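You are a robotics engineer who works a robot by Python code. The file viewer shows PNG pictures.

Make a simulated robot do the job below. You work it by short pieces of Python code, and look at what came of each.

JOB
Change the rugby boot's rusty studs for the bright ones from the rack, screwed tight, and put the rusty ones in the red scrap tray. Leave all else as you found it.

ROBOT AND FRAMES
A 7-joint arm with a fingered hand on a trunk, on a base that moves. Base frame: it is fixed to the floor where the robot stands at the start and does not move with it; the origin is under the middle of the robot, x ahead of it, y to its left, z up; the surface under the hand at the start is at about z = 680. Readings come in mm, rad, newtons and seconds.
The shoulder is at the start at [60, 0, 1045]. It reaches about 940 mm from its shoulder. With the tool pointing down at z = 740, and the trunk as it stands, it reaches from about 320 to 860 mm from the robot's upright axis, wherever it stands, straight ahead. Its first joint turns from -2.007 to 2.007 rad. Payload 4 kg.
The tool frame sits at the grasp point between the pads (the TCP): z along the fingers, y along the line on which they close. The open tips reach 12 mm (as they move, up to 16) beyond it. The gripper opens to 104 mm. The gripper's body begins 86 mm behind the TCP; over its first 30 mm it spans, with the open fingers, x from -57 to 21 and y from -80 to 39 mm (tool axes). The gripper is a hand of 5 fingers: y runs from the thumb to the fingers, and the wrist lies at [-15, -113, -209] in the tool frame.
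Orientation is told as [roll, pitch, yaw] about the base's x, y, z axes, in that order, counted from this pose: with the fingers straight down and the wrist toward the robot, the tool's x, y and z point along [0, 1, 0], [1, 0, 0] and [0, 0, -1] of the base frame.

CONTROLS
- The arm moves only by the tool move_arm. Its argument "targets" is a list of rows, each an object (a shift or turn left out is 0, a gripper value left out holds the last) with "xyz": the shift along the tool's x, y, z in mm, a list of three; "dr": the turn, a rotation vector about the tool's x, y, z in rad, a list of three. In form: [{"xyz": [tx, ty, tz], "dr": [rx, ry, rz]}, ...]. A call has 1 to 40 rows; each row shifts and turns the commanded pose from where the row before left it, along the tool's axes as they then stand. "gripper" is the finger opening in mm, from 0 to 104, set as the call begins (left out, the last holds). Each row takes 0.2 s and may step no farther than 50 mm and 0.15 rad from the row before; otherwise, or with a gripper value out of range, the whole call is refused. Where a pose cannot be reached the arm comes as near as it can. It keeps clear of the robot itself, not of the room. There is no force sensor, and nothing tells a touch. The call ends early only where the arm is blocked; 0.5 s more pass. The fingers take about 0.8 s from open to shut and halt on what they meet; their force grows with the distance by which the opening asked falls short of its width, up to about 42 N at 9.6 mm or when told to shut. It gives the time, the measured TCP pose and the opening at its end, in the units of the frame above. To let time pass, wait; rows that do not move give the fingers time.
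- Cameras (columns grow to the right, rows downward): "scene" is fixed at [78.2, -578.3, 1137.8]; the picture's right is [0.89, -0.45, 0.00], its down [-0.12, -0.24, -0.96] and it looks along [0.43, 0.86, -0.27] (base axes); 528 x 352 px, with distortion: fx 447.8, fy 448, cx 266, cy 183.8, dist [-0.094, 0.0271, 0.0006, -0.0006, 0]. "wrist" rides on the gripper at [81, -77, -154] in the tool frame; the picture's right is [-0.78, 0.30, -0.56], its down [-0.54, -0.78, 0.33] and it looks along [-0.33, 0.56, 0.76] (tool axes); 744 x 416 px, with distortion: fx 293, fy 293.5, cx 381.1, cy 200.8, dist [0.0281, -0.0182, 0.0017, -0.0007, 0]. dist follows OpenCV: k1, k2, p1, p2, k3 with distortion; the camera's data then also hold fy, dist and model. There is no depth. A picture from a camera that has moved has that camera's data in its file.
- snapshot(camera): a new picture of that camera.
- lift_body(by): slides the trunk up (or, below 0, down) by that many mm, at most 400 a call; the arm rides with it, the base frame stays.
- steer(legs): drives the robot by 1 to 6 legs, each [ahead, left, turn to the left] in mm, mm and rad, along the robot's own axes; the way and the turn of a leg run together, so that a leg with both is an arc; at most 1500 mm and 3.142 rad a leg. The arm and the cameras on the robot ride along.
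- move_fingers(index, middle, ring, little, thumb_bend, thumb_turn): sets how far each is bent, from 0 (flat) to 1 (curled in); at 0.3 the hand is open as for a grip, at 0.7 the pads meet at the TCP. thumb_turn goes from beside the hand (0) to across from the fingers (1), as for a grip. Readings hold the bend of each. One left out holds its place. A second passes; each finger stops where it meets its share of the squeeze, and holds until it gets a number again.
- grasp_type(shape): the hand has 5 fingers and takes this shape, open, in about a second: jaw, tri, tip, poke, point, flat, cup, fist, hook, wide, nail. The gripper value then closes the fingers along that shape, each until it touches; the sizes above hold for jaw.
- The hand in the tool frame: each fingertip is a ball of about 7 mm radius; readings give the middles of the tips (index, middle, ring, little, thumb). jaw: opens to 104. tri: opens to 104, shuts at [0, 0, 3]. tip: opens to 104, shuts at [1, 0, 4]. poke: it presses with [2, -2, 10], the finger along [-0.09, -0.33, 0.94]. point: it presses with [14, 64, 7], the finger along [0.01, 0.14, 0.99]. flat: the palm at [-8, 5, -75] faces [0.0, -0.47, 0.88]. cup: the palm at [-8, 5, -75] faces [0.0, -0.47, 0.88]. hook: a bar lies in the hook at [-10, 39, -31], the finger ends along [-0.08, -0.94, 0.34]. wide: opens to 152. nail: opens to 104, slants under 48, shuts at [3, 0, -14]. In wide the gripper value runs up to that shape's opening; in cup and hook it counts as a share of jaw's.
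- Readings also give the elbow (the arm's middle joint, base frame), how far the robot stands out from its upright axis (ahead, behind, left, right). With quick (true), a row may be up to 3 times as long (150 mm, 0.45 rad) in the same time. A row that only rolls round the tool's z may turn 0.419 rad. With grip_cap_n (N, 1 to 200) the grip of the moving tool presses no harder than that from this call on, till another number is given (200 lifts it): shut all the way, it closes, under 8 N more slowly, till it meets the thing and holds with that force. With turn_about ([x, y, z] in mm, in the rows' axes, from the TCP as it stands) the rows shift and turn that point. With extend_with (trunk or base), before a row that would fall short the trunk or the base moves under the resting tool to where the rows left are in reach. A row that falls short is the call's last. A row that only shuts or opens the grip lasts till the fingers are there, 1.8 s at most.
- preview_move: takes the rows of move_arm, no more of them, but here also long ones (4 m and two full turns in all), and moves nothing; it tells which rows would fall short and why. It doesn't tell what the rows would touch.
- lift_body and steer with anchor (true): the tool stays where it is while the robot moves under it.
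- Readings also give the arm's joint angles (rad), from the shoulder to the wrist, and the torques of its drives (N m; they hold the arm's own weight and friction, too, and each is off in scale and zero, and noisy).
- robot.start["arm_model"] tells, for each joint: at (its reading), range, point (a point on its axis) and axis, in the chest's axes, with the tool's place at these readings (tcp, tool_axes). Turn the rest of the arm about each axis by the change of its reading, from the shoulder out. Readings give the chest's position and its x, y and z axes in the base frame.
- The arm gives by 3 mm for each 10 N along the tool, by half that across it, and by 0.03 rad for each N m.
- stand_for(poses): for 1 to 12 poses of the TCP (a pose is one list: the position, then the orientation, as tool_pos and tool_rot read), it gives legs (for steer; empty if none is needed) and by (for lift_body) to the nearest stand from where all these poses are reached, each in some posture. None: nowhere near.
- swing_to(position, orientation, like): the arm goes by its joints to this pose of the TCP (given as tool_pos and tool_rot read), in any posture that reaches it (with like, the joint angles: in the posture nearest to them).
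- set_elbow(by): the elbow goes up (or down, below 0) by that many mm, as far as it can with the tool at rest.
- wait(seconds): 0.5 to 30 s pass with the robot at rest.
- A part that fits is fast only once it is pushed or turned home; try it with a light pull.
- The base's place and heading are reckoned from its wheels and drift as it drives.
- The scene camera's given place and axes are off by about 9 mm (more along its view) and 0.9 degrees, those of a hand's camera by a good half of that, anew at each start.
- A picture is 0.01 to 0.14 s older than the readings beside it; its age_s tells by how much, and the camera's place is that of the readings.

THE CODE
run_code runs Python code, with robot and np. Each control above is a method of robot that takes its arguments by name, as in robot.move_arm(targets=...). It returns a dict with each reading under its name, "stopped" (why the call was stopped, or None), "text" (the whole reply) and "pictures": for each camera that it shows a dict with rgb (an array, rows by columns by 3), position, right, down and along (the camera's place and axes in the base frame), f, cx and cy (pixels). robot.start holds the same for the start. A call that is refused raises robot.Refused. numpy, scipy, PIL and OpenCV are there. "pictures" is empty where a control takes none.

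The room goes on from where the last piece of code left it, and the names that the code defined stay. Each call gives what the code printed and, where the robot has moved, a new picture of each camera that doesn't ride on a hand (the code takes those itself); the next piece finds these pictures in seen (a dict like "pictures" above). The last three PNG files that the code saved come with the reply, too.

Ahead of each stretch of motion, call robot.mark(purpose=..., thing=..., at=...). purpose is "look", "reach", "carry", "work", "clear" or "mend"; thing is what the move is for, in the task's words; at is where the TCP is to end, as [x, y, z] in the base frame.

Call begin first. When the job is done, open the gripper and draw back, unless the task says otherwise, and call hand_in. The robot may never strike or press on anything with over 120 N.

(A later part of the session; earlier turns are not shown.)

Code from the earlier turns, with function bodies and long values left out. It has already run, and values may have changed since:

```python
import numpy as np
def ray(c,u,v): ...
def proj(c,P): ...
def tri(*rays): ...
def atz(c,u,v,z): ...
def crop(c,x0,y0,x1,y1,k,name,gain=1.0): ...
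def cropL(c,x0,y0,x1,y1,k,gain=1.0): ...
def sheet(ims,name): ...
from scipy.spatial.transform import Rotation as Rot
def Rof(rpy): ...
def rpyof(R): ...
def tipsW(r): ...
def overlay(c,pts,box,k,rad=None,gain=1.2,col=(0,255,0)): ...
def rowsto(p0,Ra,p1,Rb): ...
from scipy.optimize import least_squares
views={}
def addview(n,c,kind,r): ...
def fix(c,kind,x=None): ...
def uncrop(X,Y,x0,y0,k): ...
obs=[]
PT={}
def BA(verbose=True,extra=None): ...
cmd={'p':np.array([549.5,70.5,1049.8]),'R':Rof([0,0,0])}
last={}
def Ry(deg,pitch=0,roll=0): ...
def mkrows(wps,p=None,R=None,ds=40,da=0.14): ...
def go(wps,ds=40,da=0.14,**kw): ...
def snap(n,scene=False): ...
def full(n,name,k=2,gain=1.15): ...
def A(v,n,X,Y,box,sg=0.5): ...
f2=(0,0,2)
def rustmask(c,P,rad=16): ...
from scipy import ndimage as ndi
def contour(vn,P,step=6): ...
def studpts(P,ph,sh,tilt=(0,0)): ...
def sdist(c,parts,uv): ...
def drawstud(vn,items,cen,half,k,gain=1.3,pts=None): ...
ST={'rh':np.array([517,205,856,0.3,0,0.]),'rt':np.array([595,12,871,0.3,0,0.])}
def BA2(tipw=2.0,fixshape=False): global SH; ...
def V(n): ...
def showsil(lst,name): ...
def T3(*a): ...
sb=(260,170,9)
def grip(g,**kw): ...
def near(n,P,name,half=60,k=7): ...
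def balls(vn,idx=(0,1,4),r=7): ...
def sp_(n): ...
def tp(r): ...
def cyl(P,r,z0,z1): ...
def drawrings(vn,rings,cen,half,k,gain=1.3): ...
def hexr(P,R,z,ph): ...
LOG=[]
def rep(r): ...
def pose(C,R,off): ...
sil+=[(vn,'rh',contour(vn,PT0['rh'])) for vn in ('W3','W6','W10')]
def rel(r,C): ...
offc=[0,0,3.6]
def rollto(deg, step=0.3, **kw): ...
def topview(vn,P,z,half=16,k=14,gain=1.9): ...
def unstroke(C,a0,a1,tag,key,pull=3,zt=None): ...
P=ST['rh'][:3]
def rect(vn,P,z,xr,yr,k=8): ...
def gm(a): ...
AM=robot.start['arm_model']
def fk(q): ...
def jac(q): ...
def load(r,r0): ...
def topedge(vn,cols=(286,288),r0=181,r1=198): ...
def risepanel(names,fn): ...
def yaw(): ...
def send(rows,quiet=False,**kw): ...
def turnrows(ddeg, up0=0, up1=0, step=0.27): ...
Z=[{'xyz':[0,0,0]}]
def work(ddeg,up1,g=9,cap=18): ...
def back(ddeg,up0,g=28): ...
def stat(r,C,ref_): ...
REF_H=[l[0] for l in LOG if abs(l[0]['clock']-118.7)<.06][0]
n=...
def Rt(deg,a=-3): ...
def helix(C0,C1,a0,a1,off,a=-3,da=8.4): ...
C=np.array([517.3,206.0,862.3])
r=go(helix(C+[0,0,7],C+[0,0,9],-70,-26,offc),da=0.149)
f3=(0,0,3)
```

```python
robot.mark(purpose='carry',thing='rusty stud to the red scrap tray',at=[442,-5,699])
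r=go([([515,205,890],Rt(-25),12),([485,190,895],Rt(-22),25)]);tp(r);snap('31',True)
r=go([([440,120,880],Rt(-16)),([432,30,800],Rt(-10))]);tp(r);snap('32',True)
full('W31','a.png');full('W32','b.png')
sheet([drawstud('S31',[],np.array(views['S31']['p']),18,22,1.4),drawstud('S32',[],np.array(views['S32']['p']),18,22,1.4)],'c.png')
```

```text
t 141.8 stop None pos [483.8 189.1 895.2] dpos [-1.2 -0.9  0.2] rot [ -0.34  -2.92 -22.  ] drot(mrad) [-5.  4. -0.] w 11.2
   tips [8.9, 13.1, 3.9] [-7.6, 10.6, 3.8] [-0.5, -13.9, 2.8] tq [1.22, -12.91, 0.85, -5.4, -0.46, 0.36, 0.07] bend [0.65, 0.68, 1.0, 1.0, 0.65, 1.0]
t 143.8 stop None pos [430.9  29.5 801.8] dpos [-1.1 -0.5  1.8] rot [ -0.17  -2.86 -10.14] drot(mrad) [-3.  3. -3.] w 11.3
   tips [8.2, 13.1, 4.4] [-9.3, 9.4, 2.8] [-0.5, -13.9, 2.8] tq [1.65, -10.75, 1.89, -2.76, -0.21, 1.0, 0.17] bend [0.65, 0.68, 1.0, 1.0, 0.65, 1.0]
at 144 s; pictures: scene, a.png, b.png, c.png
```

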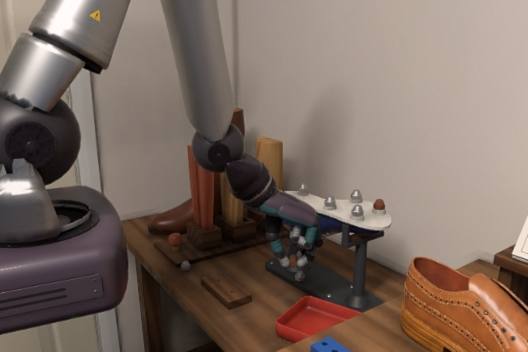

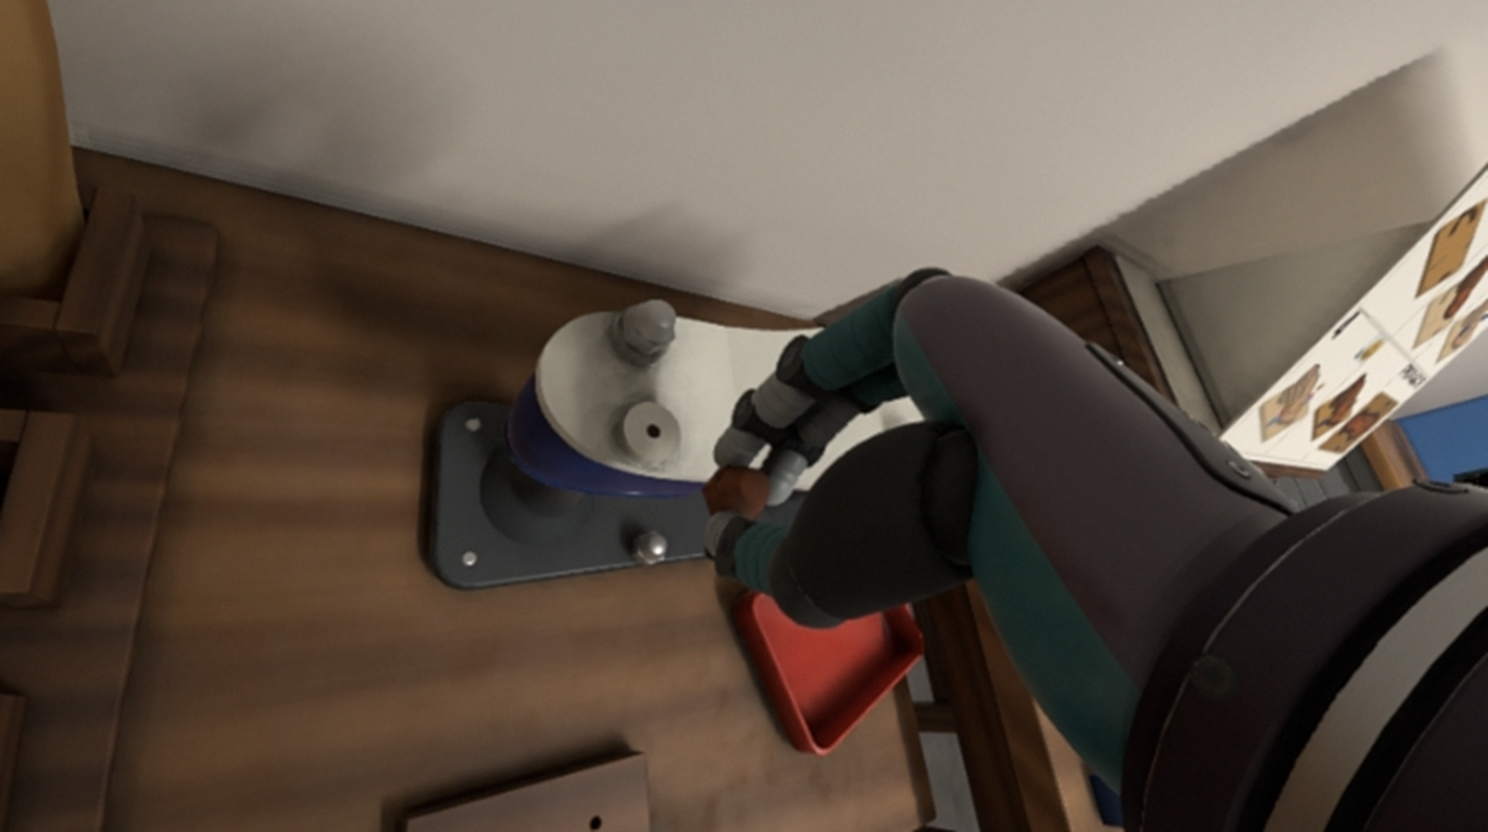

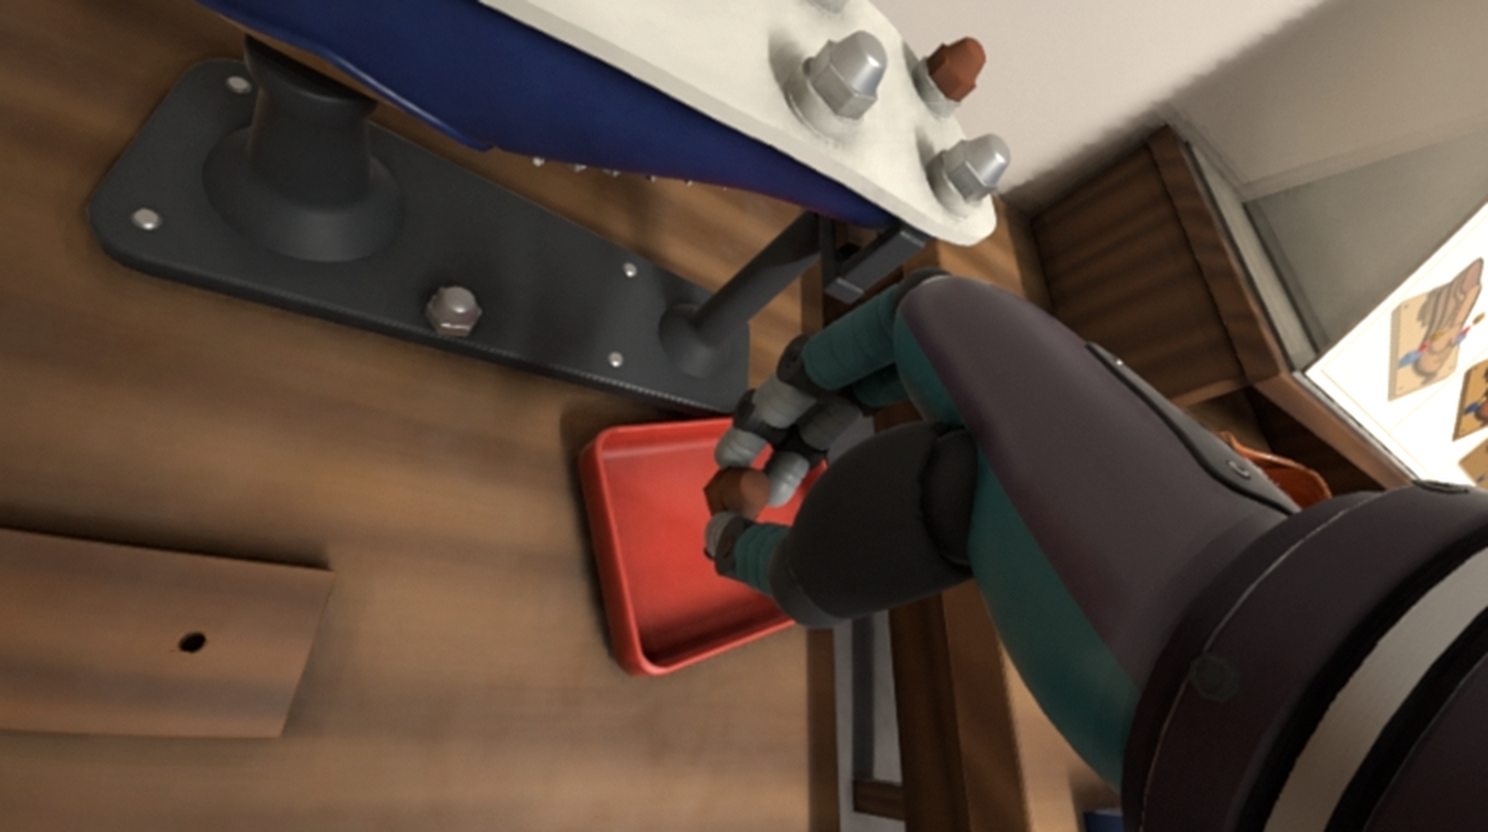

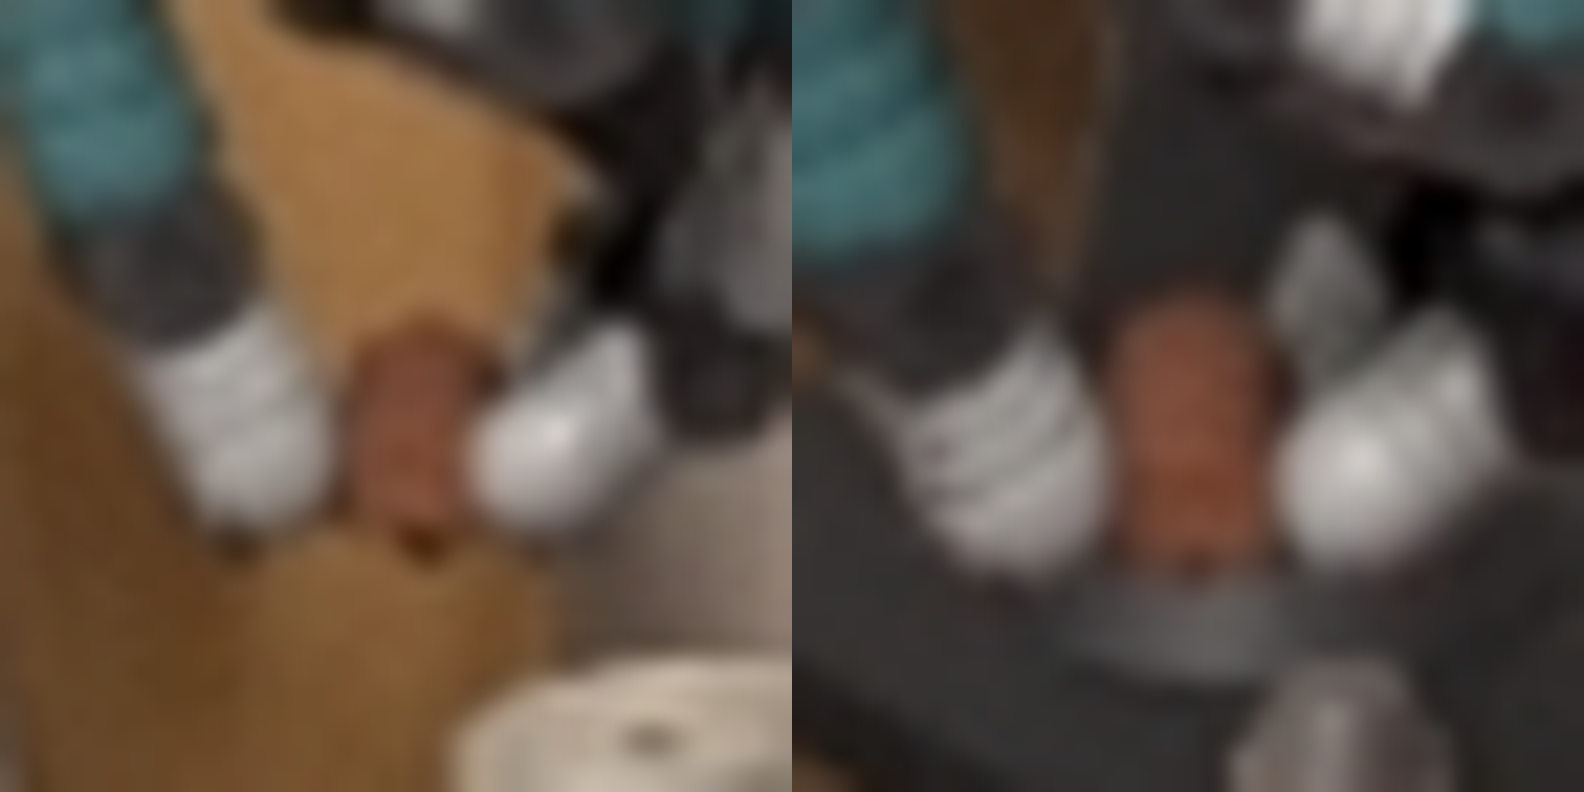

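```python
r=go([([440,0,730],Rt(-10),35),([442,-5,698],Rt(-10),12)]);snap('33',True)
robot.mark(purpose='clear',thing='let go of the rusty stud in the tray',at=[436,10,760])
r=send(Z,gripper=30);snap('34',True)
sheet([drawstud('W33',[],cmd['p'],70,5,1.4),drawstud('W34',[],cmd['p'],70,5,1.4)],'a.png')
full('W34','b.png')
```

```text
t 145.6 stop None pos [442.   -3.8 698.9] dpos [0.  1.2 0.9] rot [ -0.17  -2.86 -10.26] drot(mrad) [-3.  3. -5.] w 11.3
t 147.3 stop None pos [441.3  -5.6 698.3] dpos [-0.7 -0.6  0.3] rot [ -0.17  -2.86 -10.14] drot(mrad) [-3.  3. -3.] w 29.2
at 147 s; pictures: scene, a.png, b.png
```

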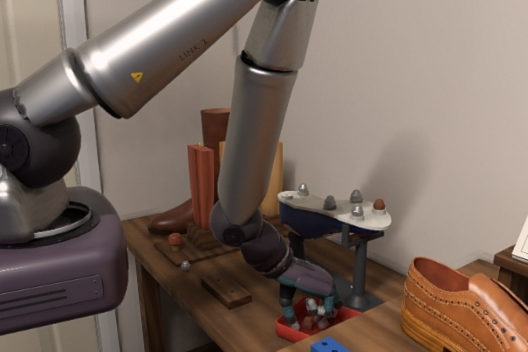

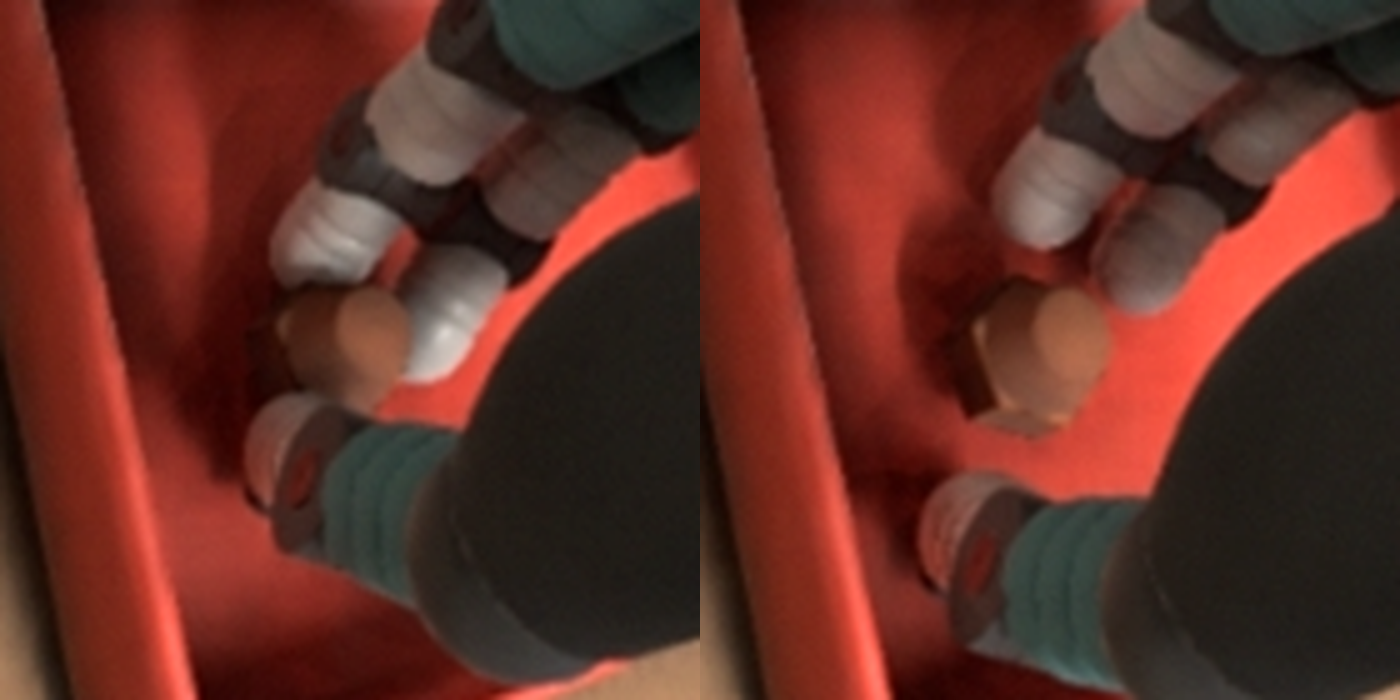

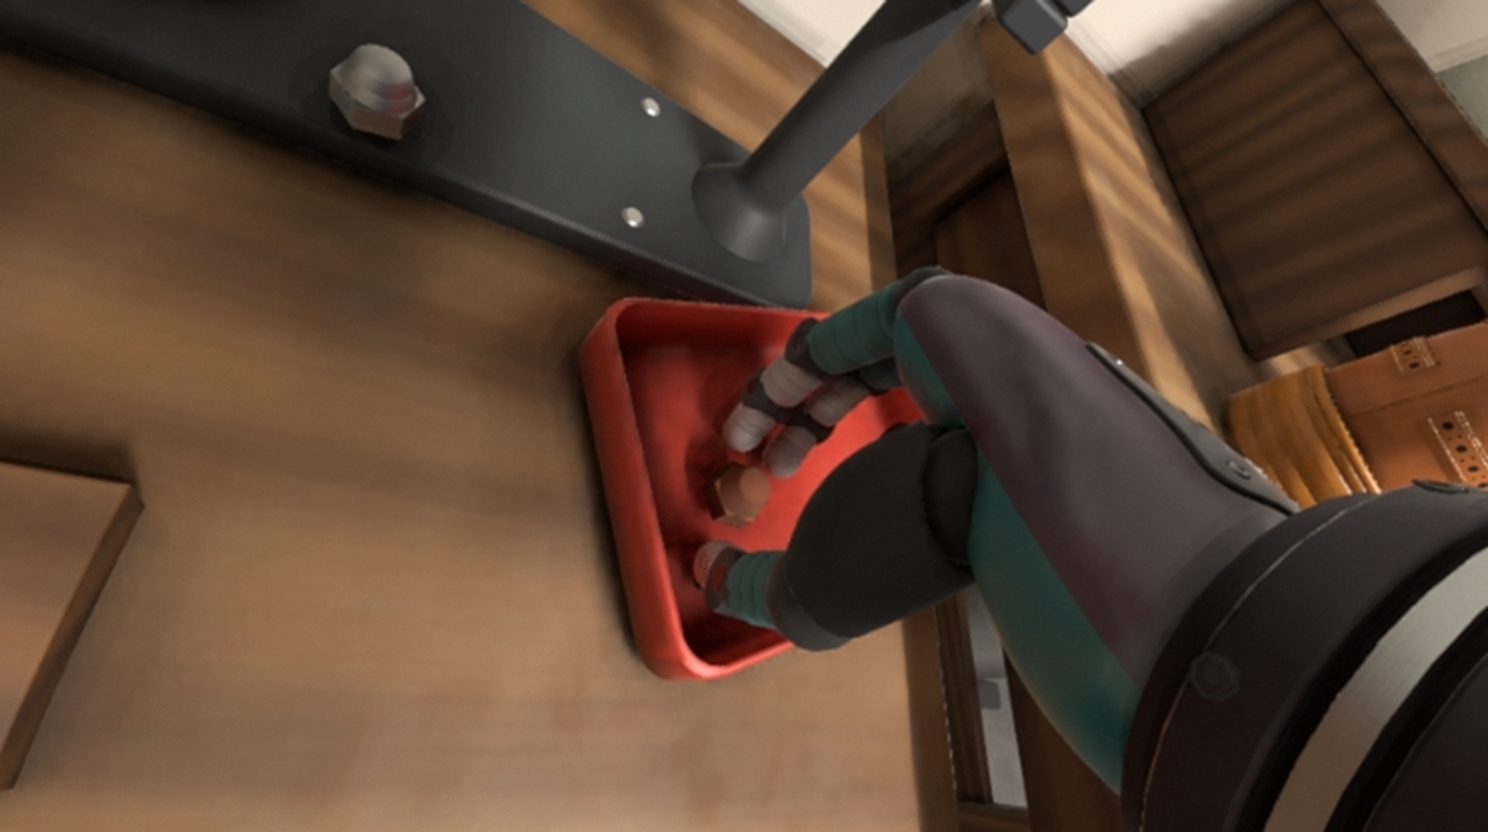

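```python
PT['sc4']=T3(('W32',615,358,f2),('W34',632,217,f2),('S0',987,887,f3))[0];print(PT['sc4'])
def blob(vn,P,rmm,bright=True):
    c=V(vn);z=(P-c['position'])@c['along']
    if z<50:return None
    u,v=proj(c,P)[0];rp=rmm*c['f']/z;R_=int(rp*2+4);h,w_=c['rgb'].shape[:2]
    if not(R_<u<w_-R_-1 and R_<v<h-R_-1):return None
    x0,y0=int(u)-R_,int(v)-R_;a=c['rgb'][y0:y0+2*R_+1,x0:x0+2*R_+1].astype(float).mean(2)
    ring=np.r_[a[0],a[-1],a[:,0],a[:,-1]];bg=np.median(ring)
    if bright and (np.percentile(ring,95)>bg+18 or bg>80):return None
    if not bright and np.percentile(ring,3)<bg*.72:return None
    d=(a-bg) if bright else (bg-a)
    if d.max()<(50 if bright else 35):return None
    lab,n=ndi.label(d>0.3*min(d.max(),110));m=lab==lab[np.unravel_index(d.argmax(),d.shape)]
    wgt=np.clip(d/(0.6*min(d.max(),110)),0,1)*ndi.binary_dilation(m)
    if not(0.3<wgt.sum()/(np.pi*rp*rp)<2.5):return None
    cy,cx=ndi.center_of_mass(wgt);return (x0+cx,y0+cy)
new=[]
use=['W0','W1','W2','W3','W5','W6','W10','W13','W16','W27','W30c','W31','W32','W34']
for vn in use:
    got=[]
    for n_,rm,br in [('sc1',3.5,1),('sc2',3.5,1),('sc3',3.5,1),('sc4',3.5,1),('h1',2.8,0),('h2',2.8,0)]:
        b=blob(vn,PT[n_],rm,br)
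        if b: new.append((vn,n_,b,0.4));got.append((n_,(np.array(b)-proj(V(vn),PT[n_])[0]).round(1).tolist()))
    print(vn,got)
sheet([drawstud(v,[],PT['lp'],h_,k_,2.0) for v,h_,k_ in(('W34',32,8),('W32',21,12),('W31',16,16))],'a.png')
for v,h_ in(('W34',32),('W32',21),('W31',16)):print(v,proj(V(v),PT['lp'])[0])
crop(views['W31']['c'],300,190,356,246,16,'b.png',1.2)
```

```text
[528.05  57.48 693.07]
W0 [('sc1', [0.1, 0.0])]
W1 [('sc1', [0.1, -0.0]), ('sc2', [0.0, 0.2]), ('h2', [-0.2, 0.3])]
W2 [('sc3', [0.1, -0.1]), ('h2', [-0.3, 0.3])]
W3 [('sc2', [0.2, 0.7]), ('sc3', [-0.5, -0.7])]
W5 [('sc1', [0.8, -0.7]), ('sc2', [1.0, -0.7]), ('h2', [0.4, -0.6])]
W6 [('sc1', [0.7, 1.0]), ('h1', [1.0, 1.2])]
W10 [('sc1', [0.4, -0.2]), ('h1', [0.5, 0.2])]
W13 [('sc2', [1.5, -0.5]), ('sc3', [1.3, -0.9])]
W16 [('sc1', [0.0, -0.5])]
W27 [('sc2', [2.1, 1.2]), ('sc3', [2.0, 0.3]), ('h2', [0.9, 1.1])]
W30c [('sc1', [0.1, -0.3]), ('sc2', [0.4, -0.5])]
W31 [('sc1', [0.8, 0.3]), ('sc2', [1.0, -0.1])]
W32 [('sc1', [1.4, -2.1]), ('sc2', [1.4, -2.1]), ('sc3', [0.2, 0.0]), ('sc4', [-0.2, 0.4]), ('h2', [0.7, -2.3])]
W34 [('sc3', [2.1, -1.0]), ('sc4', [1.6, -0.7])]
W34 [185.6  47.9]
W32 [226.16 155.63]
W31 [324.22 273.02]
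at 147 s; pictures: a.png, b.png
```

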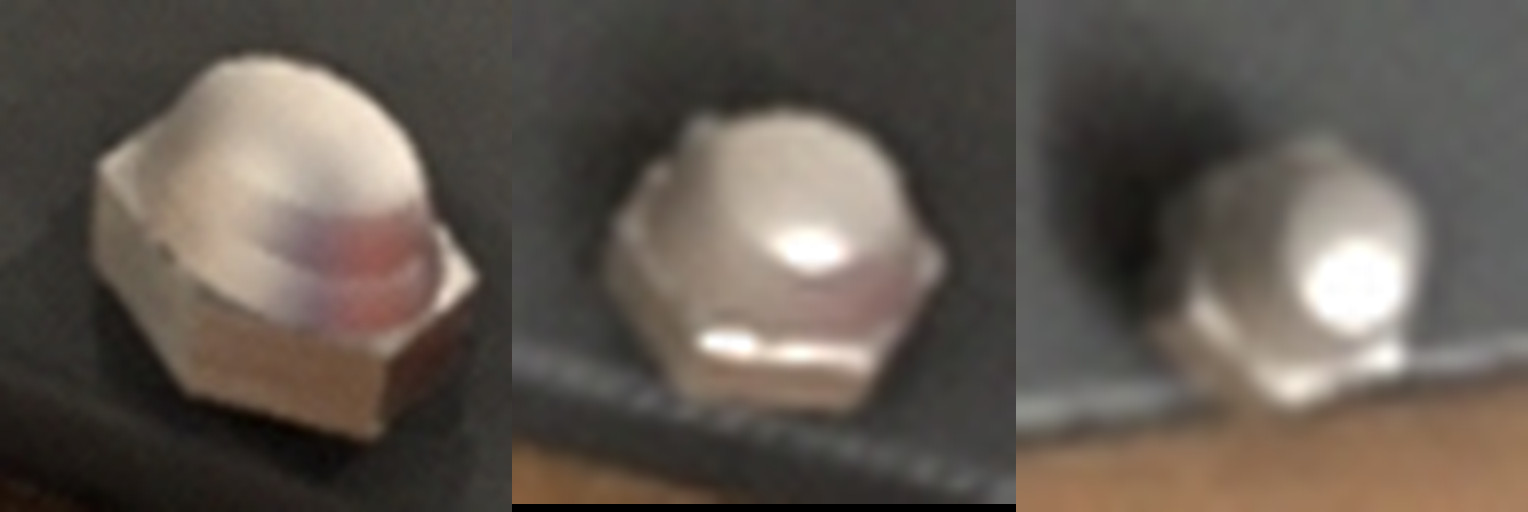

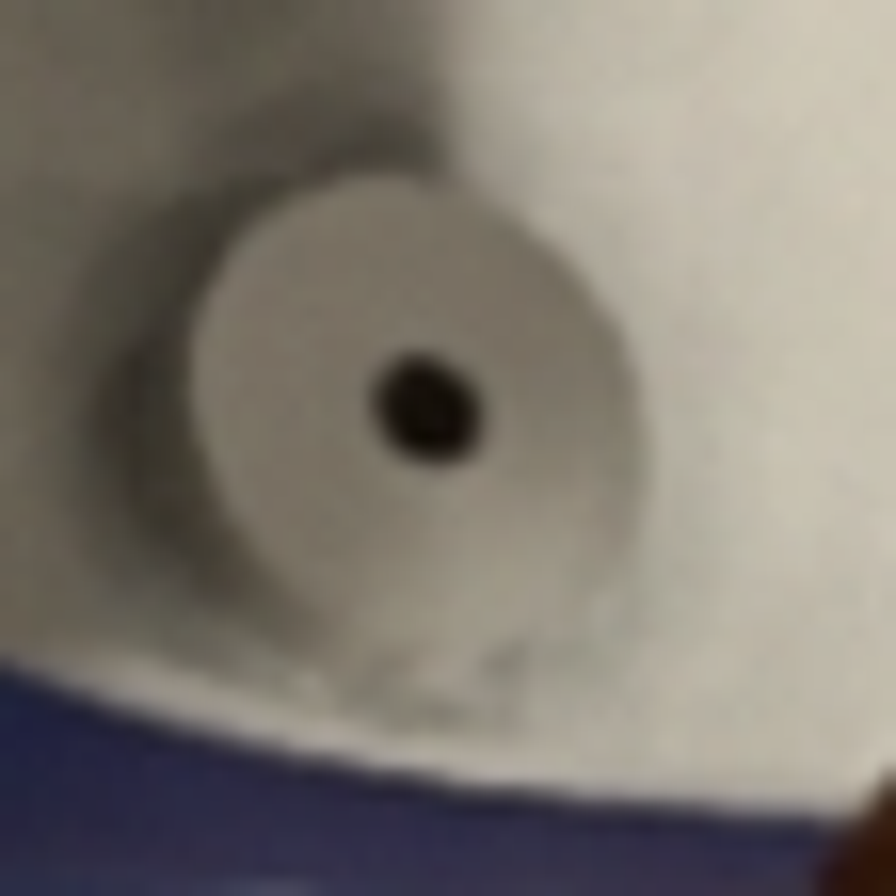

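```python
have={(o[0],o[1]) for o in new}
obs[:]=[o for o in obs if (o[0],o[1]) not in have and o[1]!='lp']+new
A('S0','sc4',987,887,f3)
for n_,xy in dict(lA=(100,168),lB=(195,297),lC=(385,350),lD=(478,275)).items():A('W34',n_,*xy,(153,15,8),0.6)
for n_,xy in dict(lA=(100,232),lB=(183,345),lC=(360,358),lD=(436,262)).items():A('W32',n_,*xy,(205,134,12),0.6)
for n_,xy in dict(lA=(174,295),lB=(274,398),lC=(386,360)).items():A('W31',n_,*xy,(308,257,16),0.8)
for n_,xy in dict(lA=(112,272),lB=(160,385),lC=(315,385),lD=(402,258)).items():A('W0',n_,*xy,(176,290,16),0.8)
A('W31','sockH',427,409,(300,190,16),0.3)
u,v=proj(V('S31'),views['S31']['p'])[0];A('S31','sockH',655,738,(int(u-18),int(v-18),22),0.3)
sil[:]=[s_ for s_ in sil if s_[0] not in('W3','W6','W10')]
sil.append(('W32','rt',contour('W32',ST['rt'][:3]+[0,0,5])))
BA2()
Lc=(PT['lA']+PT['lD'])/2;print('centre of hex top',Lc,[np.round([np.linalg.norm((PT[n_]-Lc)[:2]),np.degrees(np.arctan2(*(PT[n_]-Lc)[1::-1]))],1) for n_ in('lA','lB','lC','lD')])
showsil([s_ for s_ in sil if s_[1]=='rt'],'b.png')
```

```text
h1 [361.95 208.55 696.22] [0.76 0.75 1.39]
h2 [369.14 153.59 695.4 ] [0.49 0.62 1.23]
lA [503.89 142.75 706.67] [0.79 0.45 1.26]
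lB [497.65 134.6  707.22] [0.7  0.45 1.26]
lC [501.66 124.86 707.56] [0.73 0.41 1.26]
lD [512.52 123.41 707.04] [1.05 0.45 1.49]
ll [325.41 312.07 690.9 ] [1.36 1.32 1.77]
rc [398.05 128.11 693.66] [0.85 0.97 1.9 ]
sc1 [496.85 233.69 694.12] [0.43 0.39 1.04]
sc2 [572.87 243.97 693.88] [0.44 0.43 1.08]
sc3 [587.38  65.44 693.94] [0.5  0.4  1.07]
sc4 [528.06  57.8  693.73] [0.89 0.45 1.34]
sockH [518.06 205.94 855.67] [0.53 0.52 0.91]
rh [517.45 206.17 856.97] [ 8.05 -0.91  0.25] [0.38 0.36 0.87] [1.15 1.97 1.84]
rt [595.64  12.53 872.55] [ 5.25 -0.23 -0.3 ] [0.55 0.45 0.79] [2.64 1.27 1.64]
shape [9.72 7.27 8.49 5.45 7.34 1.96] s [-4.17  4.78 20.  ] [-0.38  0.09  0.33] w [ 3.61  4.65 -3.34] [ 0.07  0.47 -0.2 ] [0.69 0.61 0.75] cost 51.872193081026225
  sil W0 rh -0.08 0.32
  sil W1 rh -0.08 0.21
  sil W2 rh 0.03 0.25
  sil W0 rt -0.25 0.27
  sil W2 rt 0.11 0.39
  sil S0 rh -0.24 0.27
  sil S0 rt -0.24 0.21
  sil W32 rt 0.14 0.28
centre of hex top [508.2  133.08 706.85] [array([ 10.6, 114.1]), array([ 10.7, 171.8]), array([  10.5, -128.5]), array([ 10.6, -65.9])]
at 147 s; pictures: b.png
```

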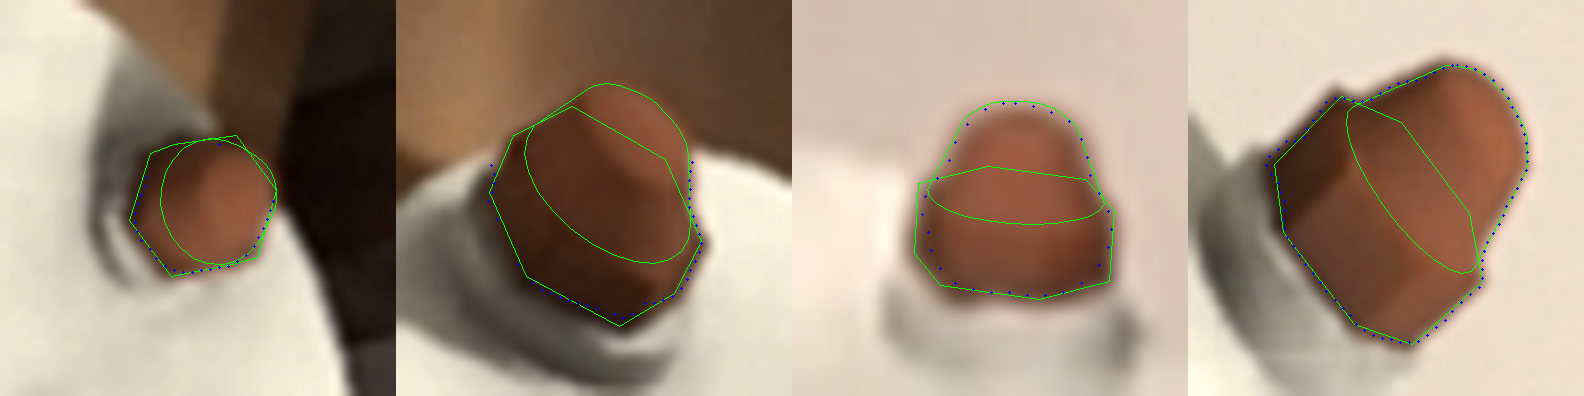

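```python
print('lowest',T3(('S0',420,618,sb),('W32',487,148,f2)))
def atx(c,u,v,x):
    o,d=ray(c,u,v);return o+d*(x-o[0])/d[0]
for X,Y in [(190,470),(300,550),(420,620),(520,610),(620,580),(730,555)]:
    print('scene',[atx(V('S0'),*uncrop(X,Y,*sb),x).round(0).tolist() for x in(510,525,540)])
for X,Y in [(205,3),(330,50),(400,105),(487,148),(600,168),(720,185),(830,215)]:
    print('w32',[atx(V('W32'),*uncrop(X,Y,*f2),x).round(0).tolist() for x in(510,525,540)])
print('cradle',T3(('S0',1030,738,f3),('W32',830,290,f2)),T3(('W32',850,302,f2),('W34',1032,53,f2)))
for n_,xy in dict(lB=(187,393),lC=(378,440)).items():
    o,d=ray(V('W34'),*uncrop(*xy,153,15,8));Pq=PT[n_];t_=((Pq-o)[:2]@d[:2])/(d[:2]@d[:2]);print(n_,'bottom',o+t_*d)
print('plate edge',[atz(V('W34'),*uncrop(X,Y,*f2),693).round(0).tolist() for X,Y in[(0,35),(300,135),(560,228)]])
```

```text
lowest (array([529.83, 144.51, 778.28]), [0.20771406944624005, 0.2077140694462224])
scene [[510.0, 215.0, 793.0], [525.0, 242.0, 781.0], [540.0, 270.0, 770.0]]
scene [[510.0, 164.0, 791.0], [525.0, 189.0, 779.0], [540.0, 215.0, 768.0]]
scene [[510.0, 113.0, 793.0], [525.0, 137.0, 781.0], [540.0, 161.0, 770.0]]
scene [[510.0, 76.0, 809.0], [525.0, 98.0, 798.0], [540.0, 120.0, 787.0]]
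scene [[510.0, 41.0, 828.0], [525.0, 62.0, 818.0], [540.0, 83.0, 807.0]]
scene [[510.0, 6.0, 846.0], [525.0, 26.0, 836.0], [540.0, 46.0, 826.0]]
w32 [[510.0, 215.0, 793.0], [525.0, 224.0, 777.0], [540.0, 233.0, 761.0]]
w32 [[510.0, 185.0, 801.0], [525.0, 191.0, 786.0], [540.0, 198.0, 771.0]]
w32 [[510.0, 167.0, 796.0], [525.0, 171.0, 780.0], [540.0, 175.0, 765.0]]
w32 [[510.0, 142.0, 799.0], [525.0, 144.0, 783.0], [540.0, 146.0, 768.0]]
w32 [[510.0, 111.0, 816.0], [525.0, 110.0, 803.0], [540.0, 109.0, 789.0]]
w32 [[510.0, 79.0, 836.0], [525.0, 75.0, 825.0], [540.0, 70.0, 813.0]]
w32 [[510.0, 46.0, 851.0], [525.0, 38.0, 841.0], [540.0, 30.0, 831.0]]
cradle (array([522.71,  14.43, 813.96]), [0.1187781097919434, 0.118778109792074]) (array([522.62,   4.1 , 814.54]), [0.11670031139327387, 0.1167003113932345])
lB bottom [497.72 134.4  698.61]
lC bottom [501.79 124.38 699.1 ]
plate edge [[479.0, 198.0, 693.0], [492.0, 144.0, 693.0], [507.0, 78.0, 693.0]]
at 147 s; pictures: none, as the robot has not moved
```

```python
robot.mark(purpose='reach',thing="bright stud on the stand's foot plate",at=[488,135,697])
offL=np.array([0,21,1.3])
r=go([([440,0,735],Rt(-9,-8),20),pose(np.array([482,85,735]),Rt(-7,-20),offL)],da=0.1)
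r=robot.move_fingers(index=0.44,middle=0.44,thumb_bend=0.77);rep(r);tp(r);snap('35',True)
full('W35','a.png');drawstud('S35',[],cmd['p']+[0,0,35],50,10,1.4).save('b.png')
```

```text
t 148.9 stop None pos [460.9  87.2 730.3] dpos [-1.07 -0.26  1.26] rot [ -0.17 -19.77  -7.22] drot(mrad) [-2.  4. -5.] w 29.1
t 149.8 stop None pos [460.9  87.4 730.2] dpos [-1.07 -0.06  1.16] rot [ -0.06 -19.77  -7.22] drot(mrad) [-0.  4. -4.] w 21.6
   tips [5.8, 40.5, 3.3] [-11.3, 39.6, 4.5] [3.7, 4.0, -1.9] tq [1.34, -14.37, 5.07, 0.47, -0.68, 1.02, 0.11] bend [0.44, 0.45, 0.95, 0.96, 0.76, 1.0]
at 150 s; pictures: scene, a.png, b.png
```

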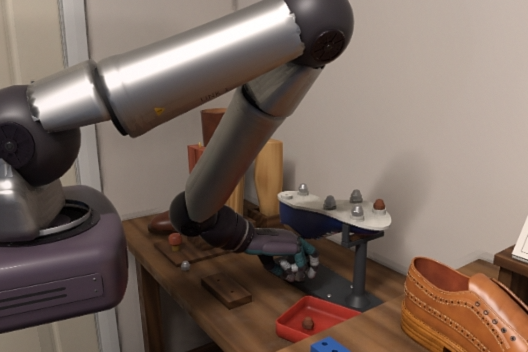

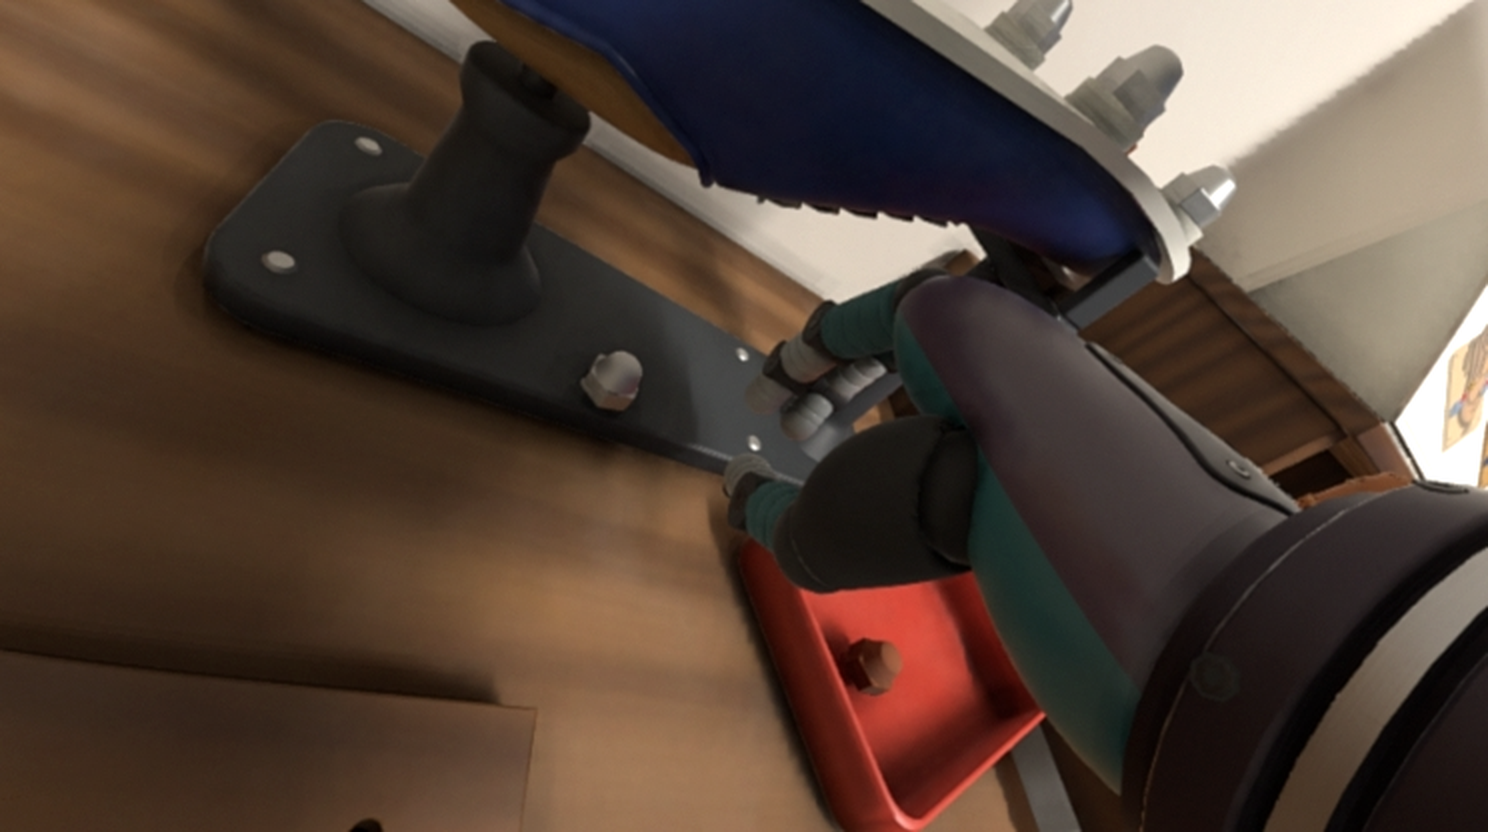

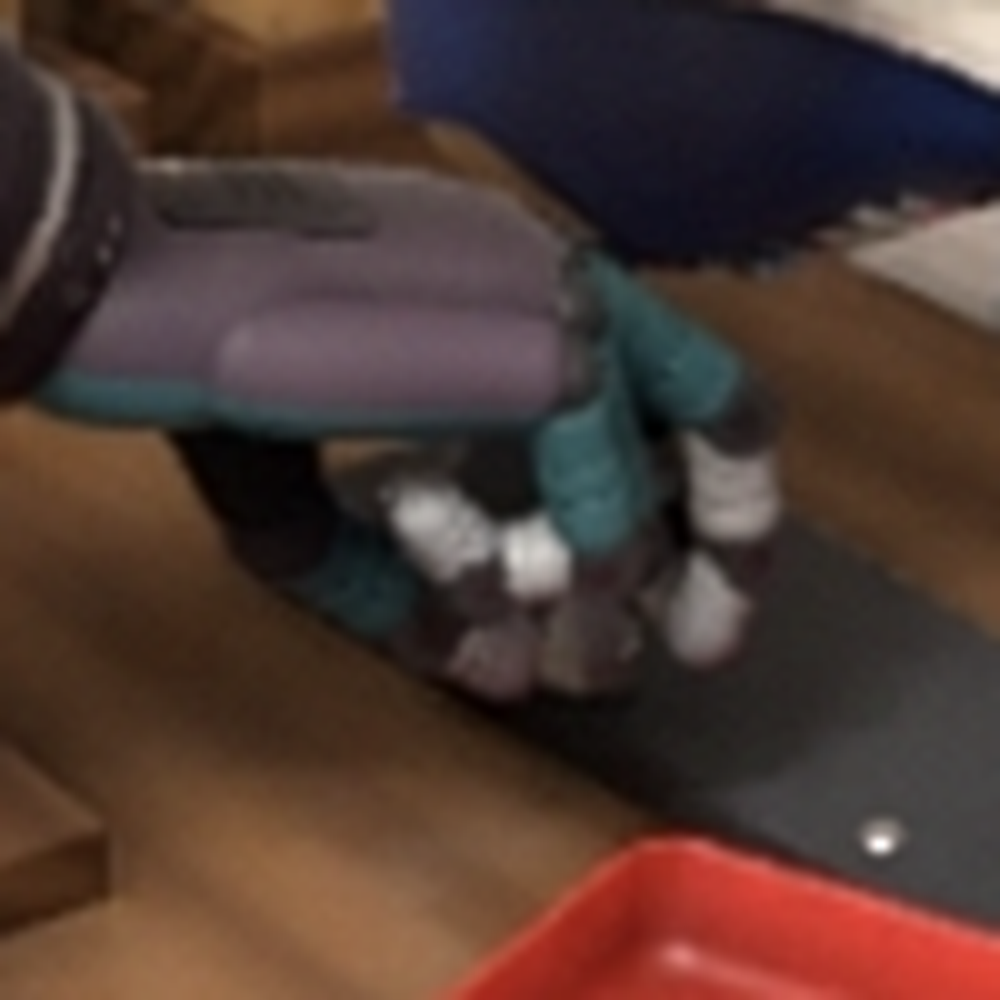

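```python
G=np.array([508.2,133.1,703.6]);RG=Rt(23,-17);offL=np.array([5.3,24.3,-0.3]);ex=RG[:,0]
r=robot.move_fingers(index=0.41,middle=0.40);tp(r)
wps=[pose(G-34*ex+[0,0,12],RG,offL),pose(G-19*ex+[0,0,0.5],RG,offL)+(10,)]
print(robot.preview_move(targets=mkrows(wps+[pose(G,RG,offL)])[0])['text'])
r=go(wps,da=0.12,ds=20);tp(r);snap('36',True)
SHB=np.array([10.4,8,9,6,8,3.])
def brightpts(P,ph,tilt=(0,0)): return studpts(np.array(P)-[0,0,8],ph,SHB,tilt)
sheet([drawstud('W36',brightpts(Lc,np.radians(113))+balls('W36'),G,55,7,2.0),drawstud('W36',[],G,55,7,2.0)],'a.png');full('W36','b.png',gain=1.5)
print((tipsW(r)[[0,1,4]]-G)@np.array([ex,np.cross([0,0,-1],ex),[0,0,1]]).T)
```

```text
tips [6.5, 44.4, 3.9] [-11.1, 45.7, 4.7] [4.1, 5.0, -2.8] tq [1.32, -14.1, 5.04, 0.45, -0.67, 1.01, 0.11] bend [0.41, 0.4, 0.95, 0.96, 0.76, 1.0]
would fall short: row 2, 3, 4 (row 2: joint 5, 7 at its end (1 is at the shoulder); short by 12.0 mm and 0.14 rad; another posture of the arm reaches the last pose; with extend_with the robot looks for a place from which the rows are in reach)
fingertips at the last pose, as now bent (base frame): [[527.0, 142.0, 705.0], [534.0, 127.0, 705.0], [477.0, 88.0, 746.0], [479.0, 76.0, 753.0], [490.0, 125.0, 700.0]]
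t 151.6 stop None pos [470.   87.8 725.4] dpos [-26.38 -13.89  28.69] rot [ -0.34 -18.91   0.  ] drot(mrad) [   1.  -34. -403.] w 25.7
   tips [6.5, 44.4, 3.9] [-11.1, 45.7, 4.7] [4.1, 5.0, -2.8] tq [0.82, -14.82, 2.08, -0.54, -0.14, 1.07, 0.15] bend [0.41, 0.4, 0.95, 0.96, 0.76, 1.0]
[[-37.72 -10.49  32.46]
 [-54.5  -16.03  32.23]
 [-24.48 -47.73  26.05]]
at 152 s; pictures: scene, a.png, b.png
```

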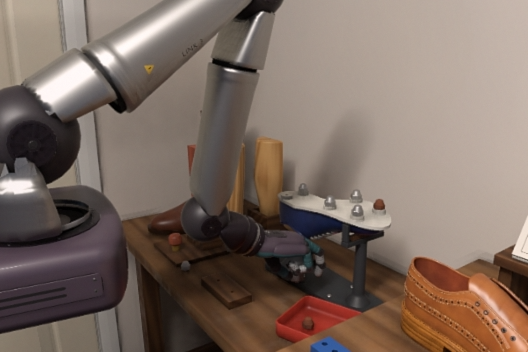

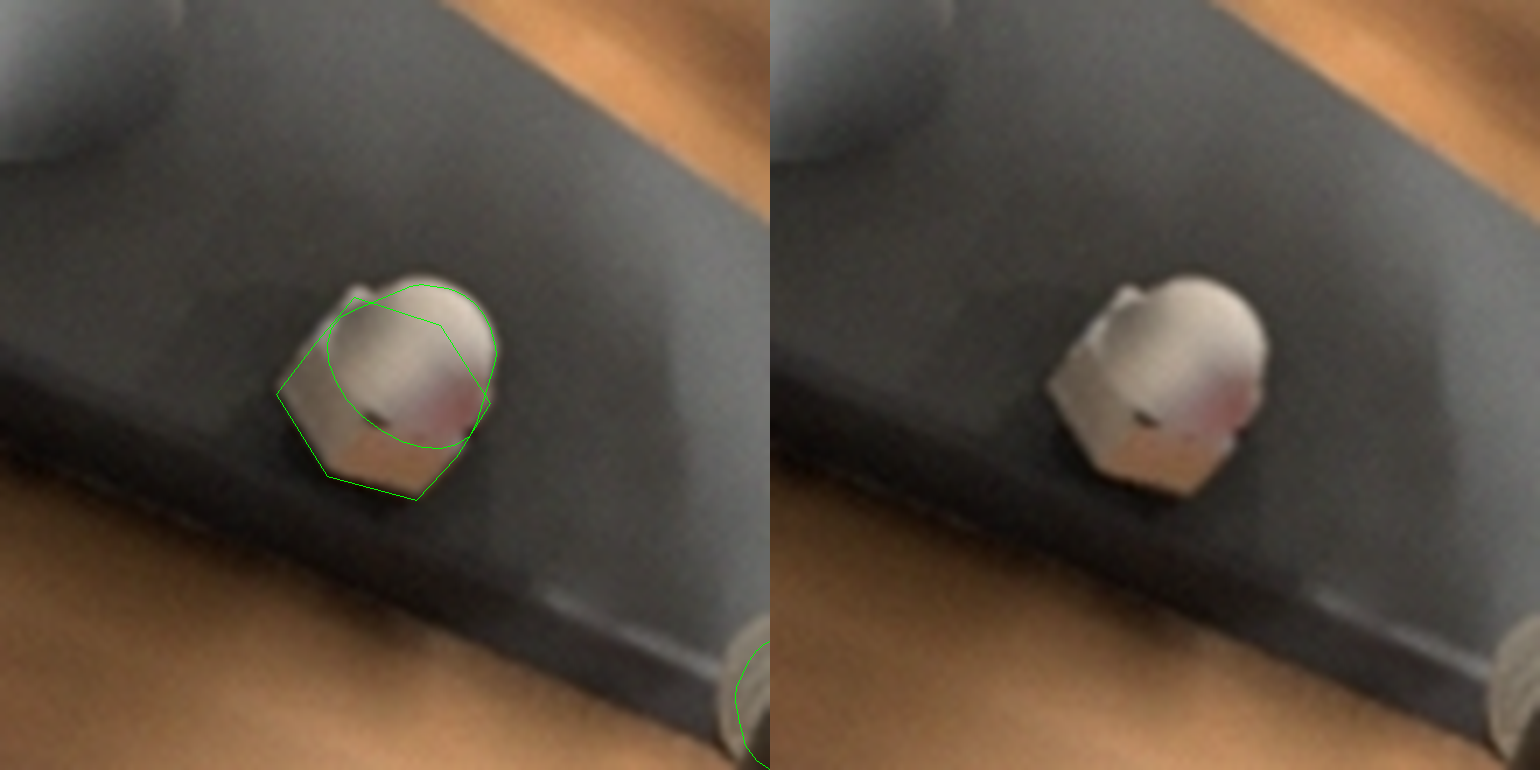

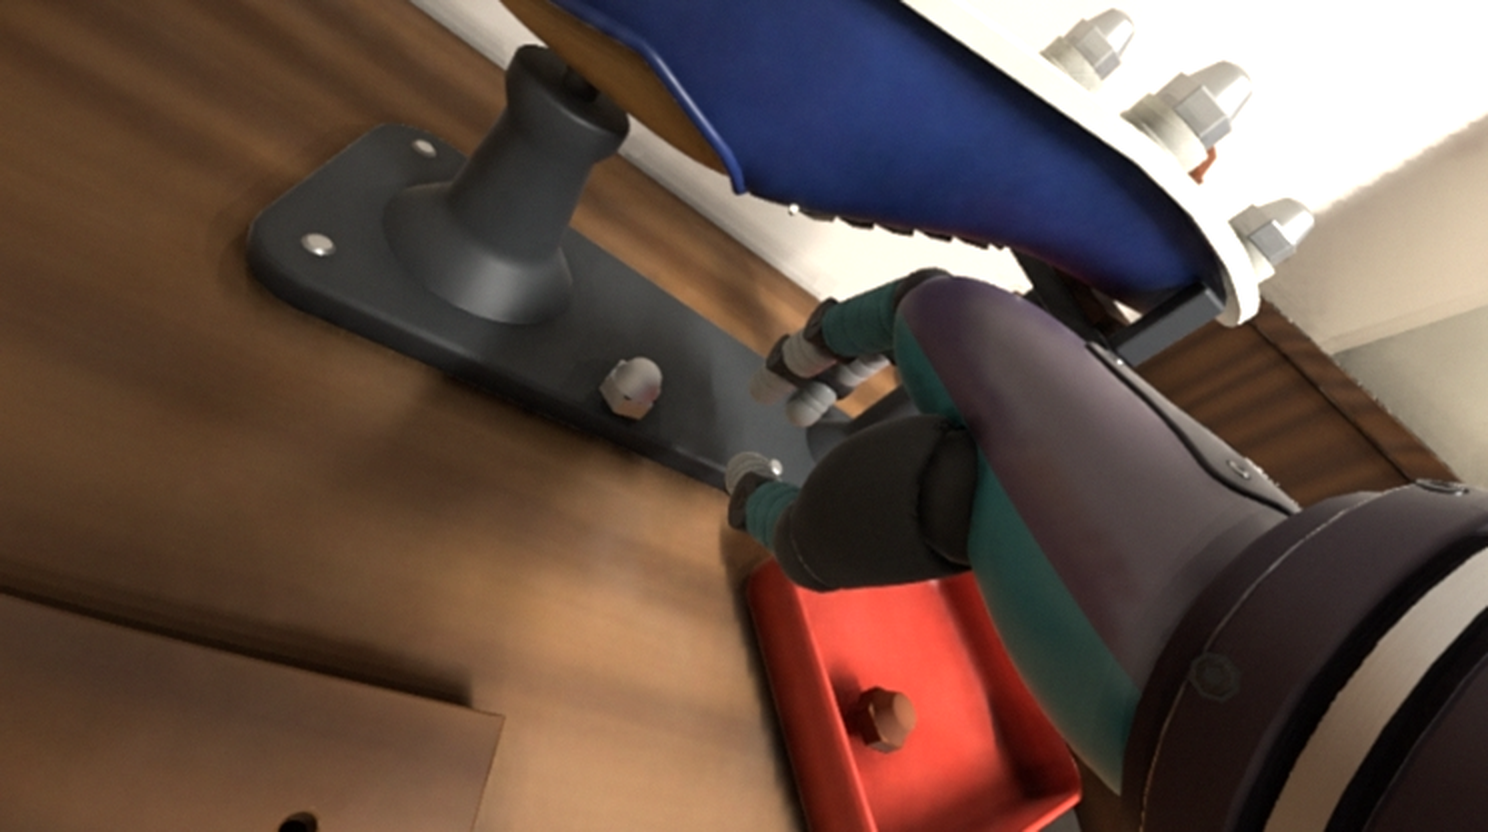

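```python
r=last['r'];print(r['text'])
pv=robot.preview_move(targets=Z);print(pv['text']);print(tipsW(r))
for l in LOG[-8:]:print(l[0]['clock'],l[0]['joint angles'],l[0]['elbow'])
def ik(p,R,q0,wq=0.02):
    ch=np.array(r['chest position']);lo,hi=np.array(AM['range']).T
    def f(q):
        _,_,t,Q=fk(q);return np.r_[(t+ch-p)/100,Rot.from_matrix(Q@R.T).as_rotvec(),wq*(q-q0)]
    so=least_squares(f,np.clip(q0,lo+1e-3,hi-1e-3),bounds=(lo,hi));return so.x,np.linalg.norm(so.fun[:6])
q=np.array(r['joint angles']);pG,_=pose(G,RG,offL)
for q0 in (q,np.r_[q[:4],q[4]-np.sign(q[4])*np.pi,-q[5],q[6]-np.sign(q[6])*np.pi]):
    s_,e=ik(pG,RG,q0);print(s_,e,fk(s_)[0][3]+r['chest position'])
```

```text
clock: 151.6
tool_pos: [470.0, 87.8, 725.4]
tool_rot: [-0.006, -0.33, 0.0]
gripper_width: 25.7
shape: fingers
bend: [0.41, 0.4, 0.95, 0.96, 0.76, 1.0]
fingertips: [[6.5, 44.4, 3.9], [-11.1, 45.7, 4.7], [-25.8, -7.0, -55.2], [-35.3, -8.0, -62.0], [4.1, 5.0, -2.8]]
joint angles: [-0.11, 1.023, 0.182, 2.279, -2.861, 1.162, 3.009]
joint torques: [0.82, -14.82, 2.08, -0.54, -0.14, 1.07, 0.15]
elbow: [358.8, 34.1, 1227.9]
out of reach, approached as far as the arm can: row 2 (row 2: joint 5, 7 at its end (1 is at the shoulder); short by 8.0 mm and 0.087 rad)
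joints allow a turn about the tool's z of: [1.222, 0.0]
trunk travel left (down, up): [-625.0, 365.0]
robot x, y, heading: [1.1, 1.6, -0.005]
stands out: [531.0, 276.0, 276.0, 276.0]
chest position: [1.3, 0.9, 1045.7]
chest axes: [[1.0, -0.0002, -0.0015], [0.0002, 1.0, -0.0008], [0.0015, 0.0008, 1.0]]
every row is in reach
fingertips at the last pose, as now bent (base frame): [[515.0, 96.0, 735.0], [516.0, 79.0, 736.0], [447.0, 65.0, 774.0], [443.0, 54.0, 780.0], [475.0, 94.0, 729.0]]
[[513.28  94.28 736.06]
 [514.74  76.67 735.83]
 [445.44  62.33 775.5 ]
 [442.27  52.87 781.66]
 [473.83  91.92 729.65]]
140.3 [-0.737, 0.567, -0.131, 1.855, -1.035, 0.641, 1.927] [199.5, 127.4, 1341.3]
141.8 [-0.752, 0.433, -0.14, 1.997, -1.082, 0.604, 1.909] [165.5, 97.7, 1362.0]
143.8 [-0.072, 0.529, 0.082, 2.409, -2.656, 0.522, 2.934] [236.2, 11.5, 1345.5]
145.6 [0.387, 1.004, 0.382, 2.279, -2.813, 0.859, 2.714] [335.1, -114.1, 1230.8]
147.3 [0.389, 1.005, 0.38, 2.278, -2.817, 0.857, 2.714] [335.1, -114.1, 1230.8]
148.9 [0.295, 1.216, 0.635, 2.295, -2.765, 1.414, 2.601] [374.2, -93.9, 1168.9]
149.8 [0.295, 1.216, 0.635, 2.295, -2.765, 1.412, 2.601] [374.2, -93.9, 1168.9]
151.6 [-0.11, 1.023, 0.182, 2.279, -2.861, 1.162, 3.009] [358.8, 34.1, 1227.9]
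[ 1.26  2.33  1.25  2.13 -2.86  0.95  0.64] 0.02769202691672217 [ 137.45 -240.67  803.93]
[-0.03  1.08  0.1   2.14 -0.24 -0.99 -0.13] 0.00048685965148541035 [ 368.89   10.2  1210.55]
at 152 s; pictures: scene
```

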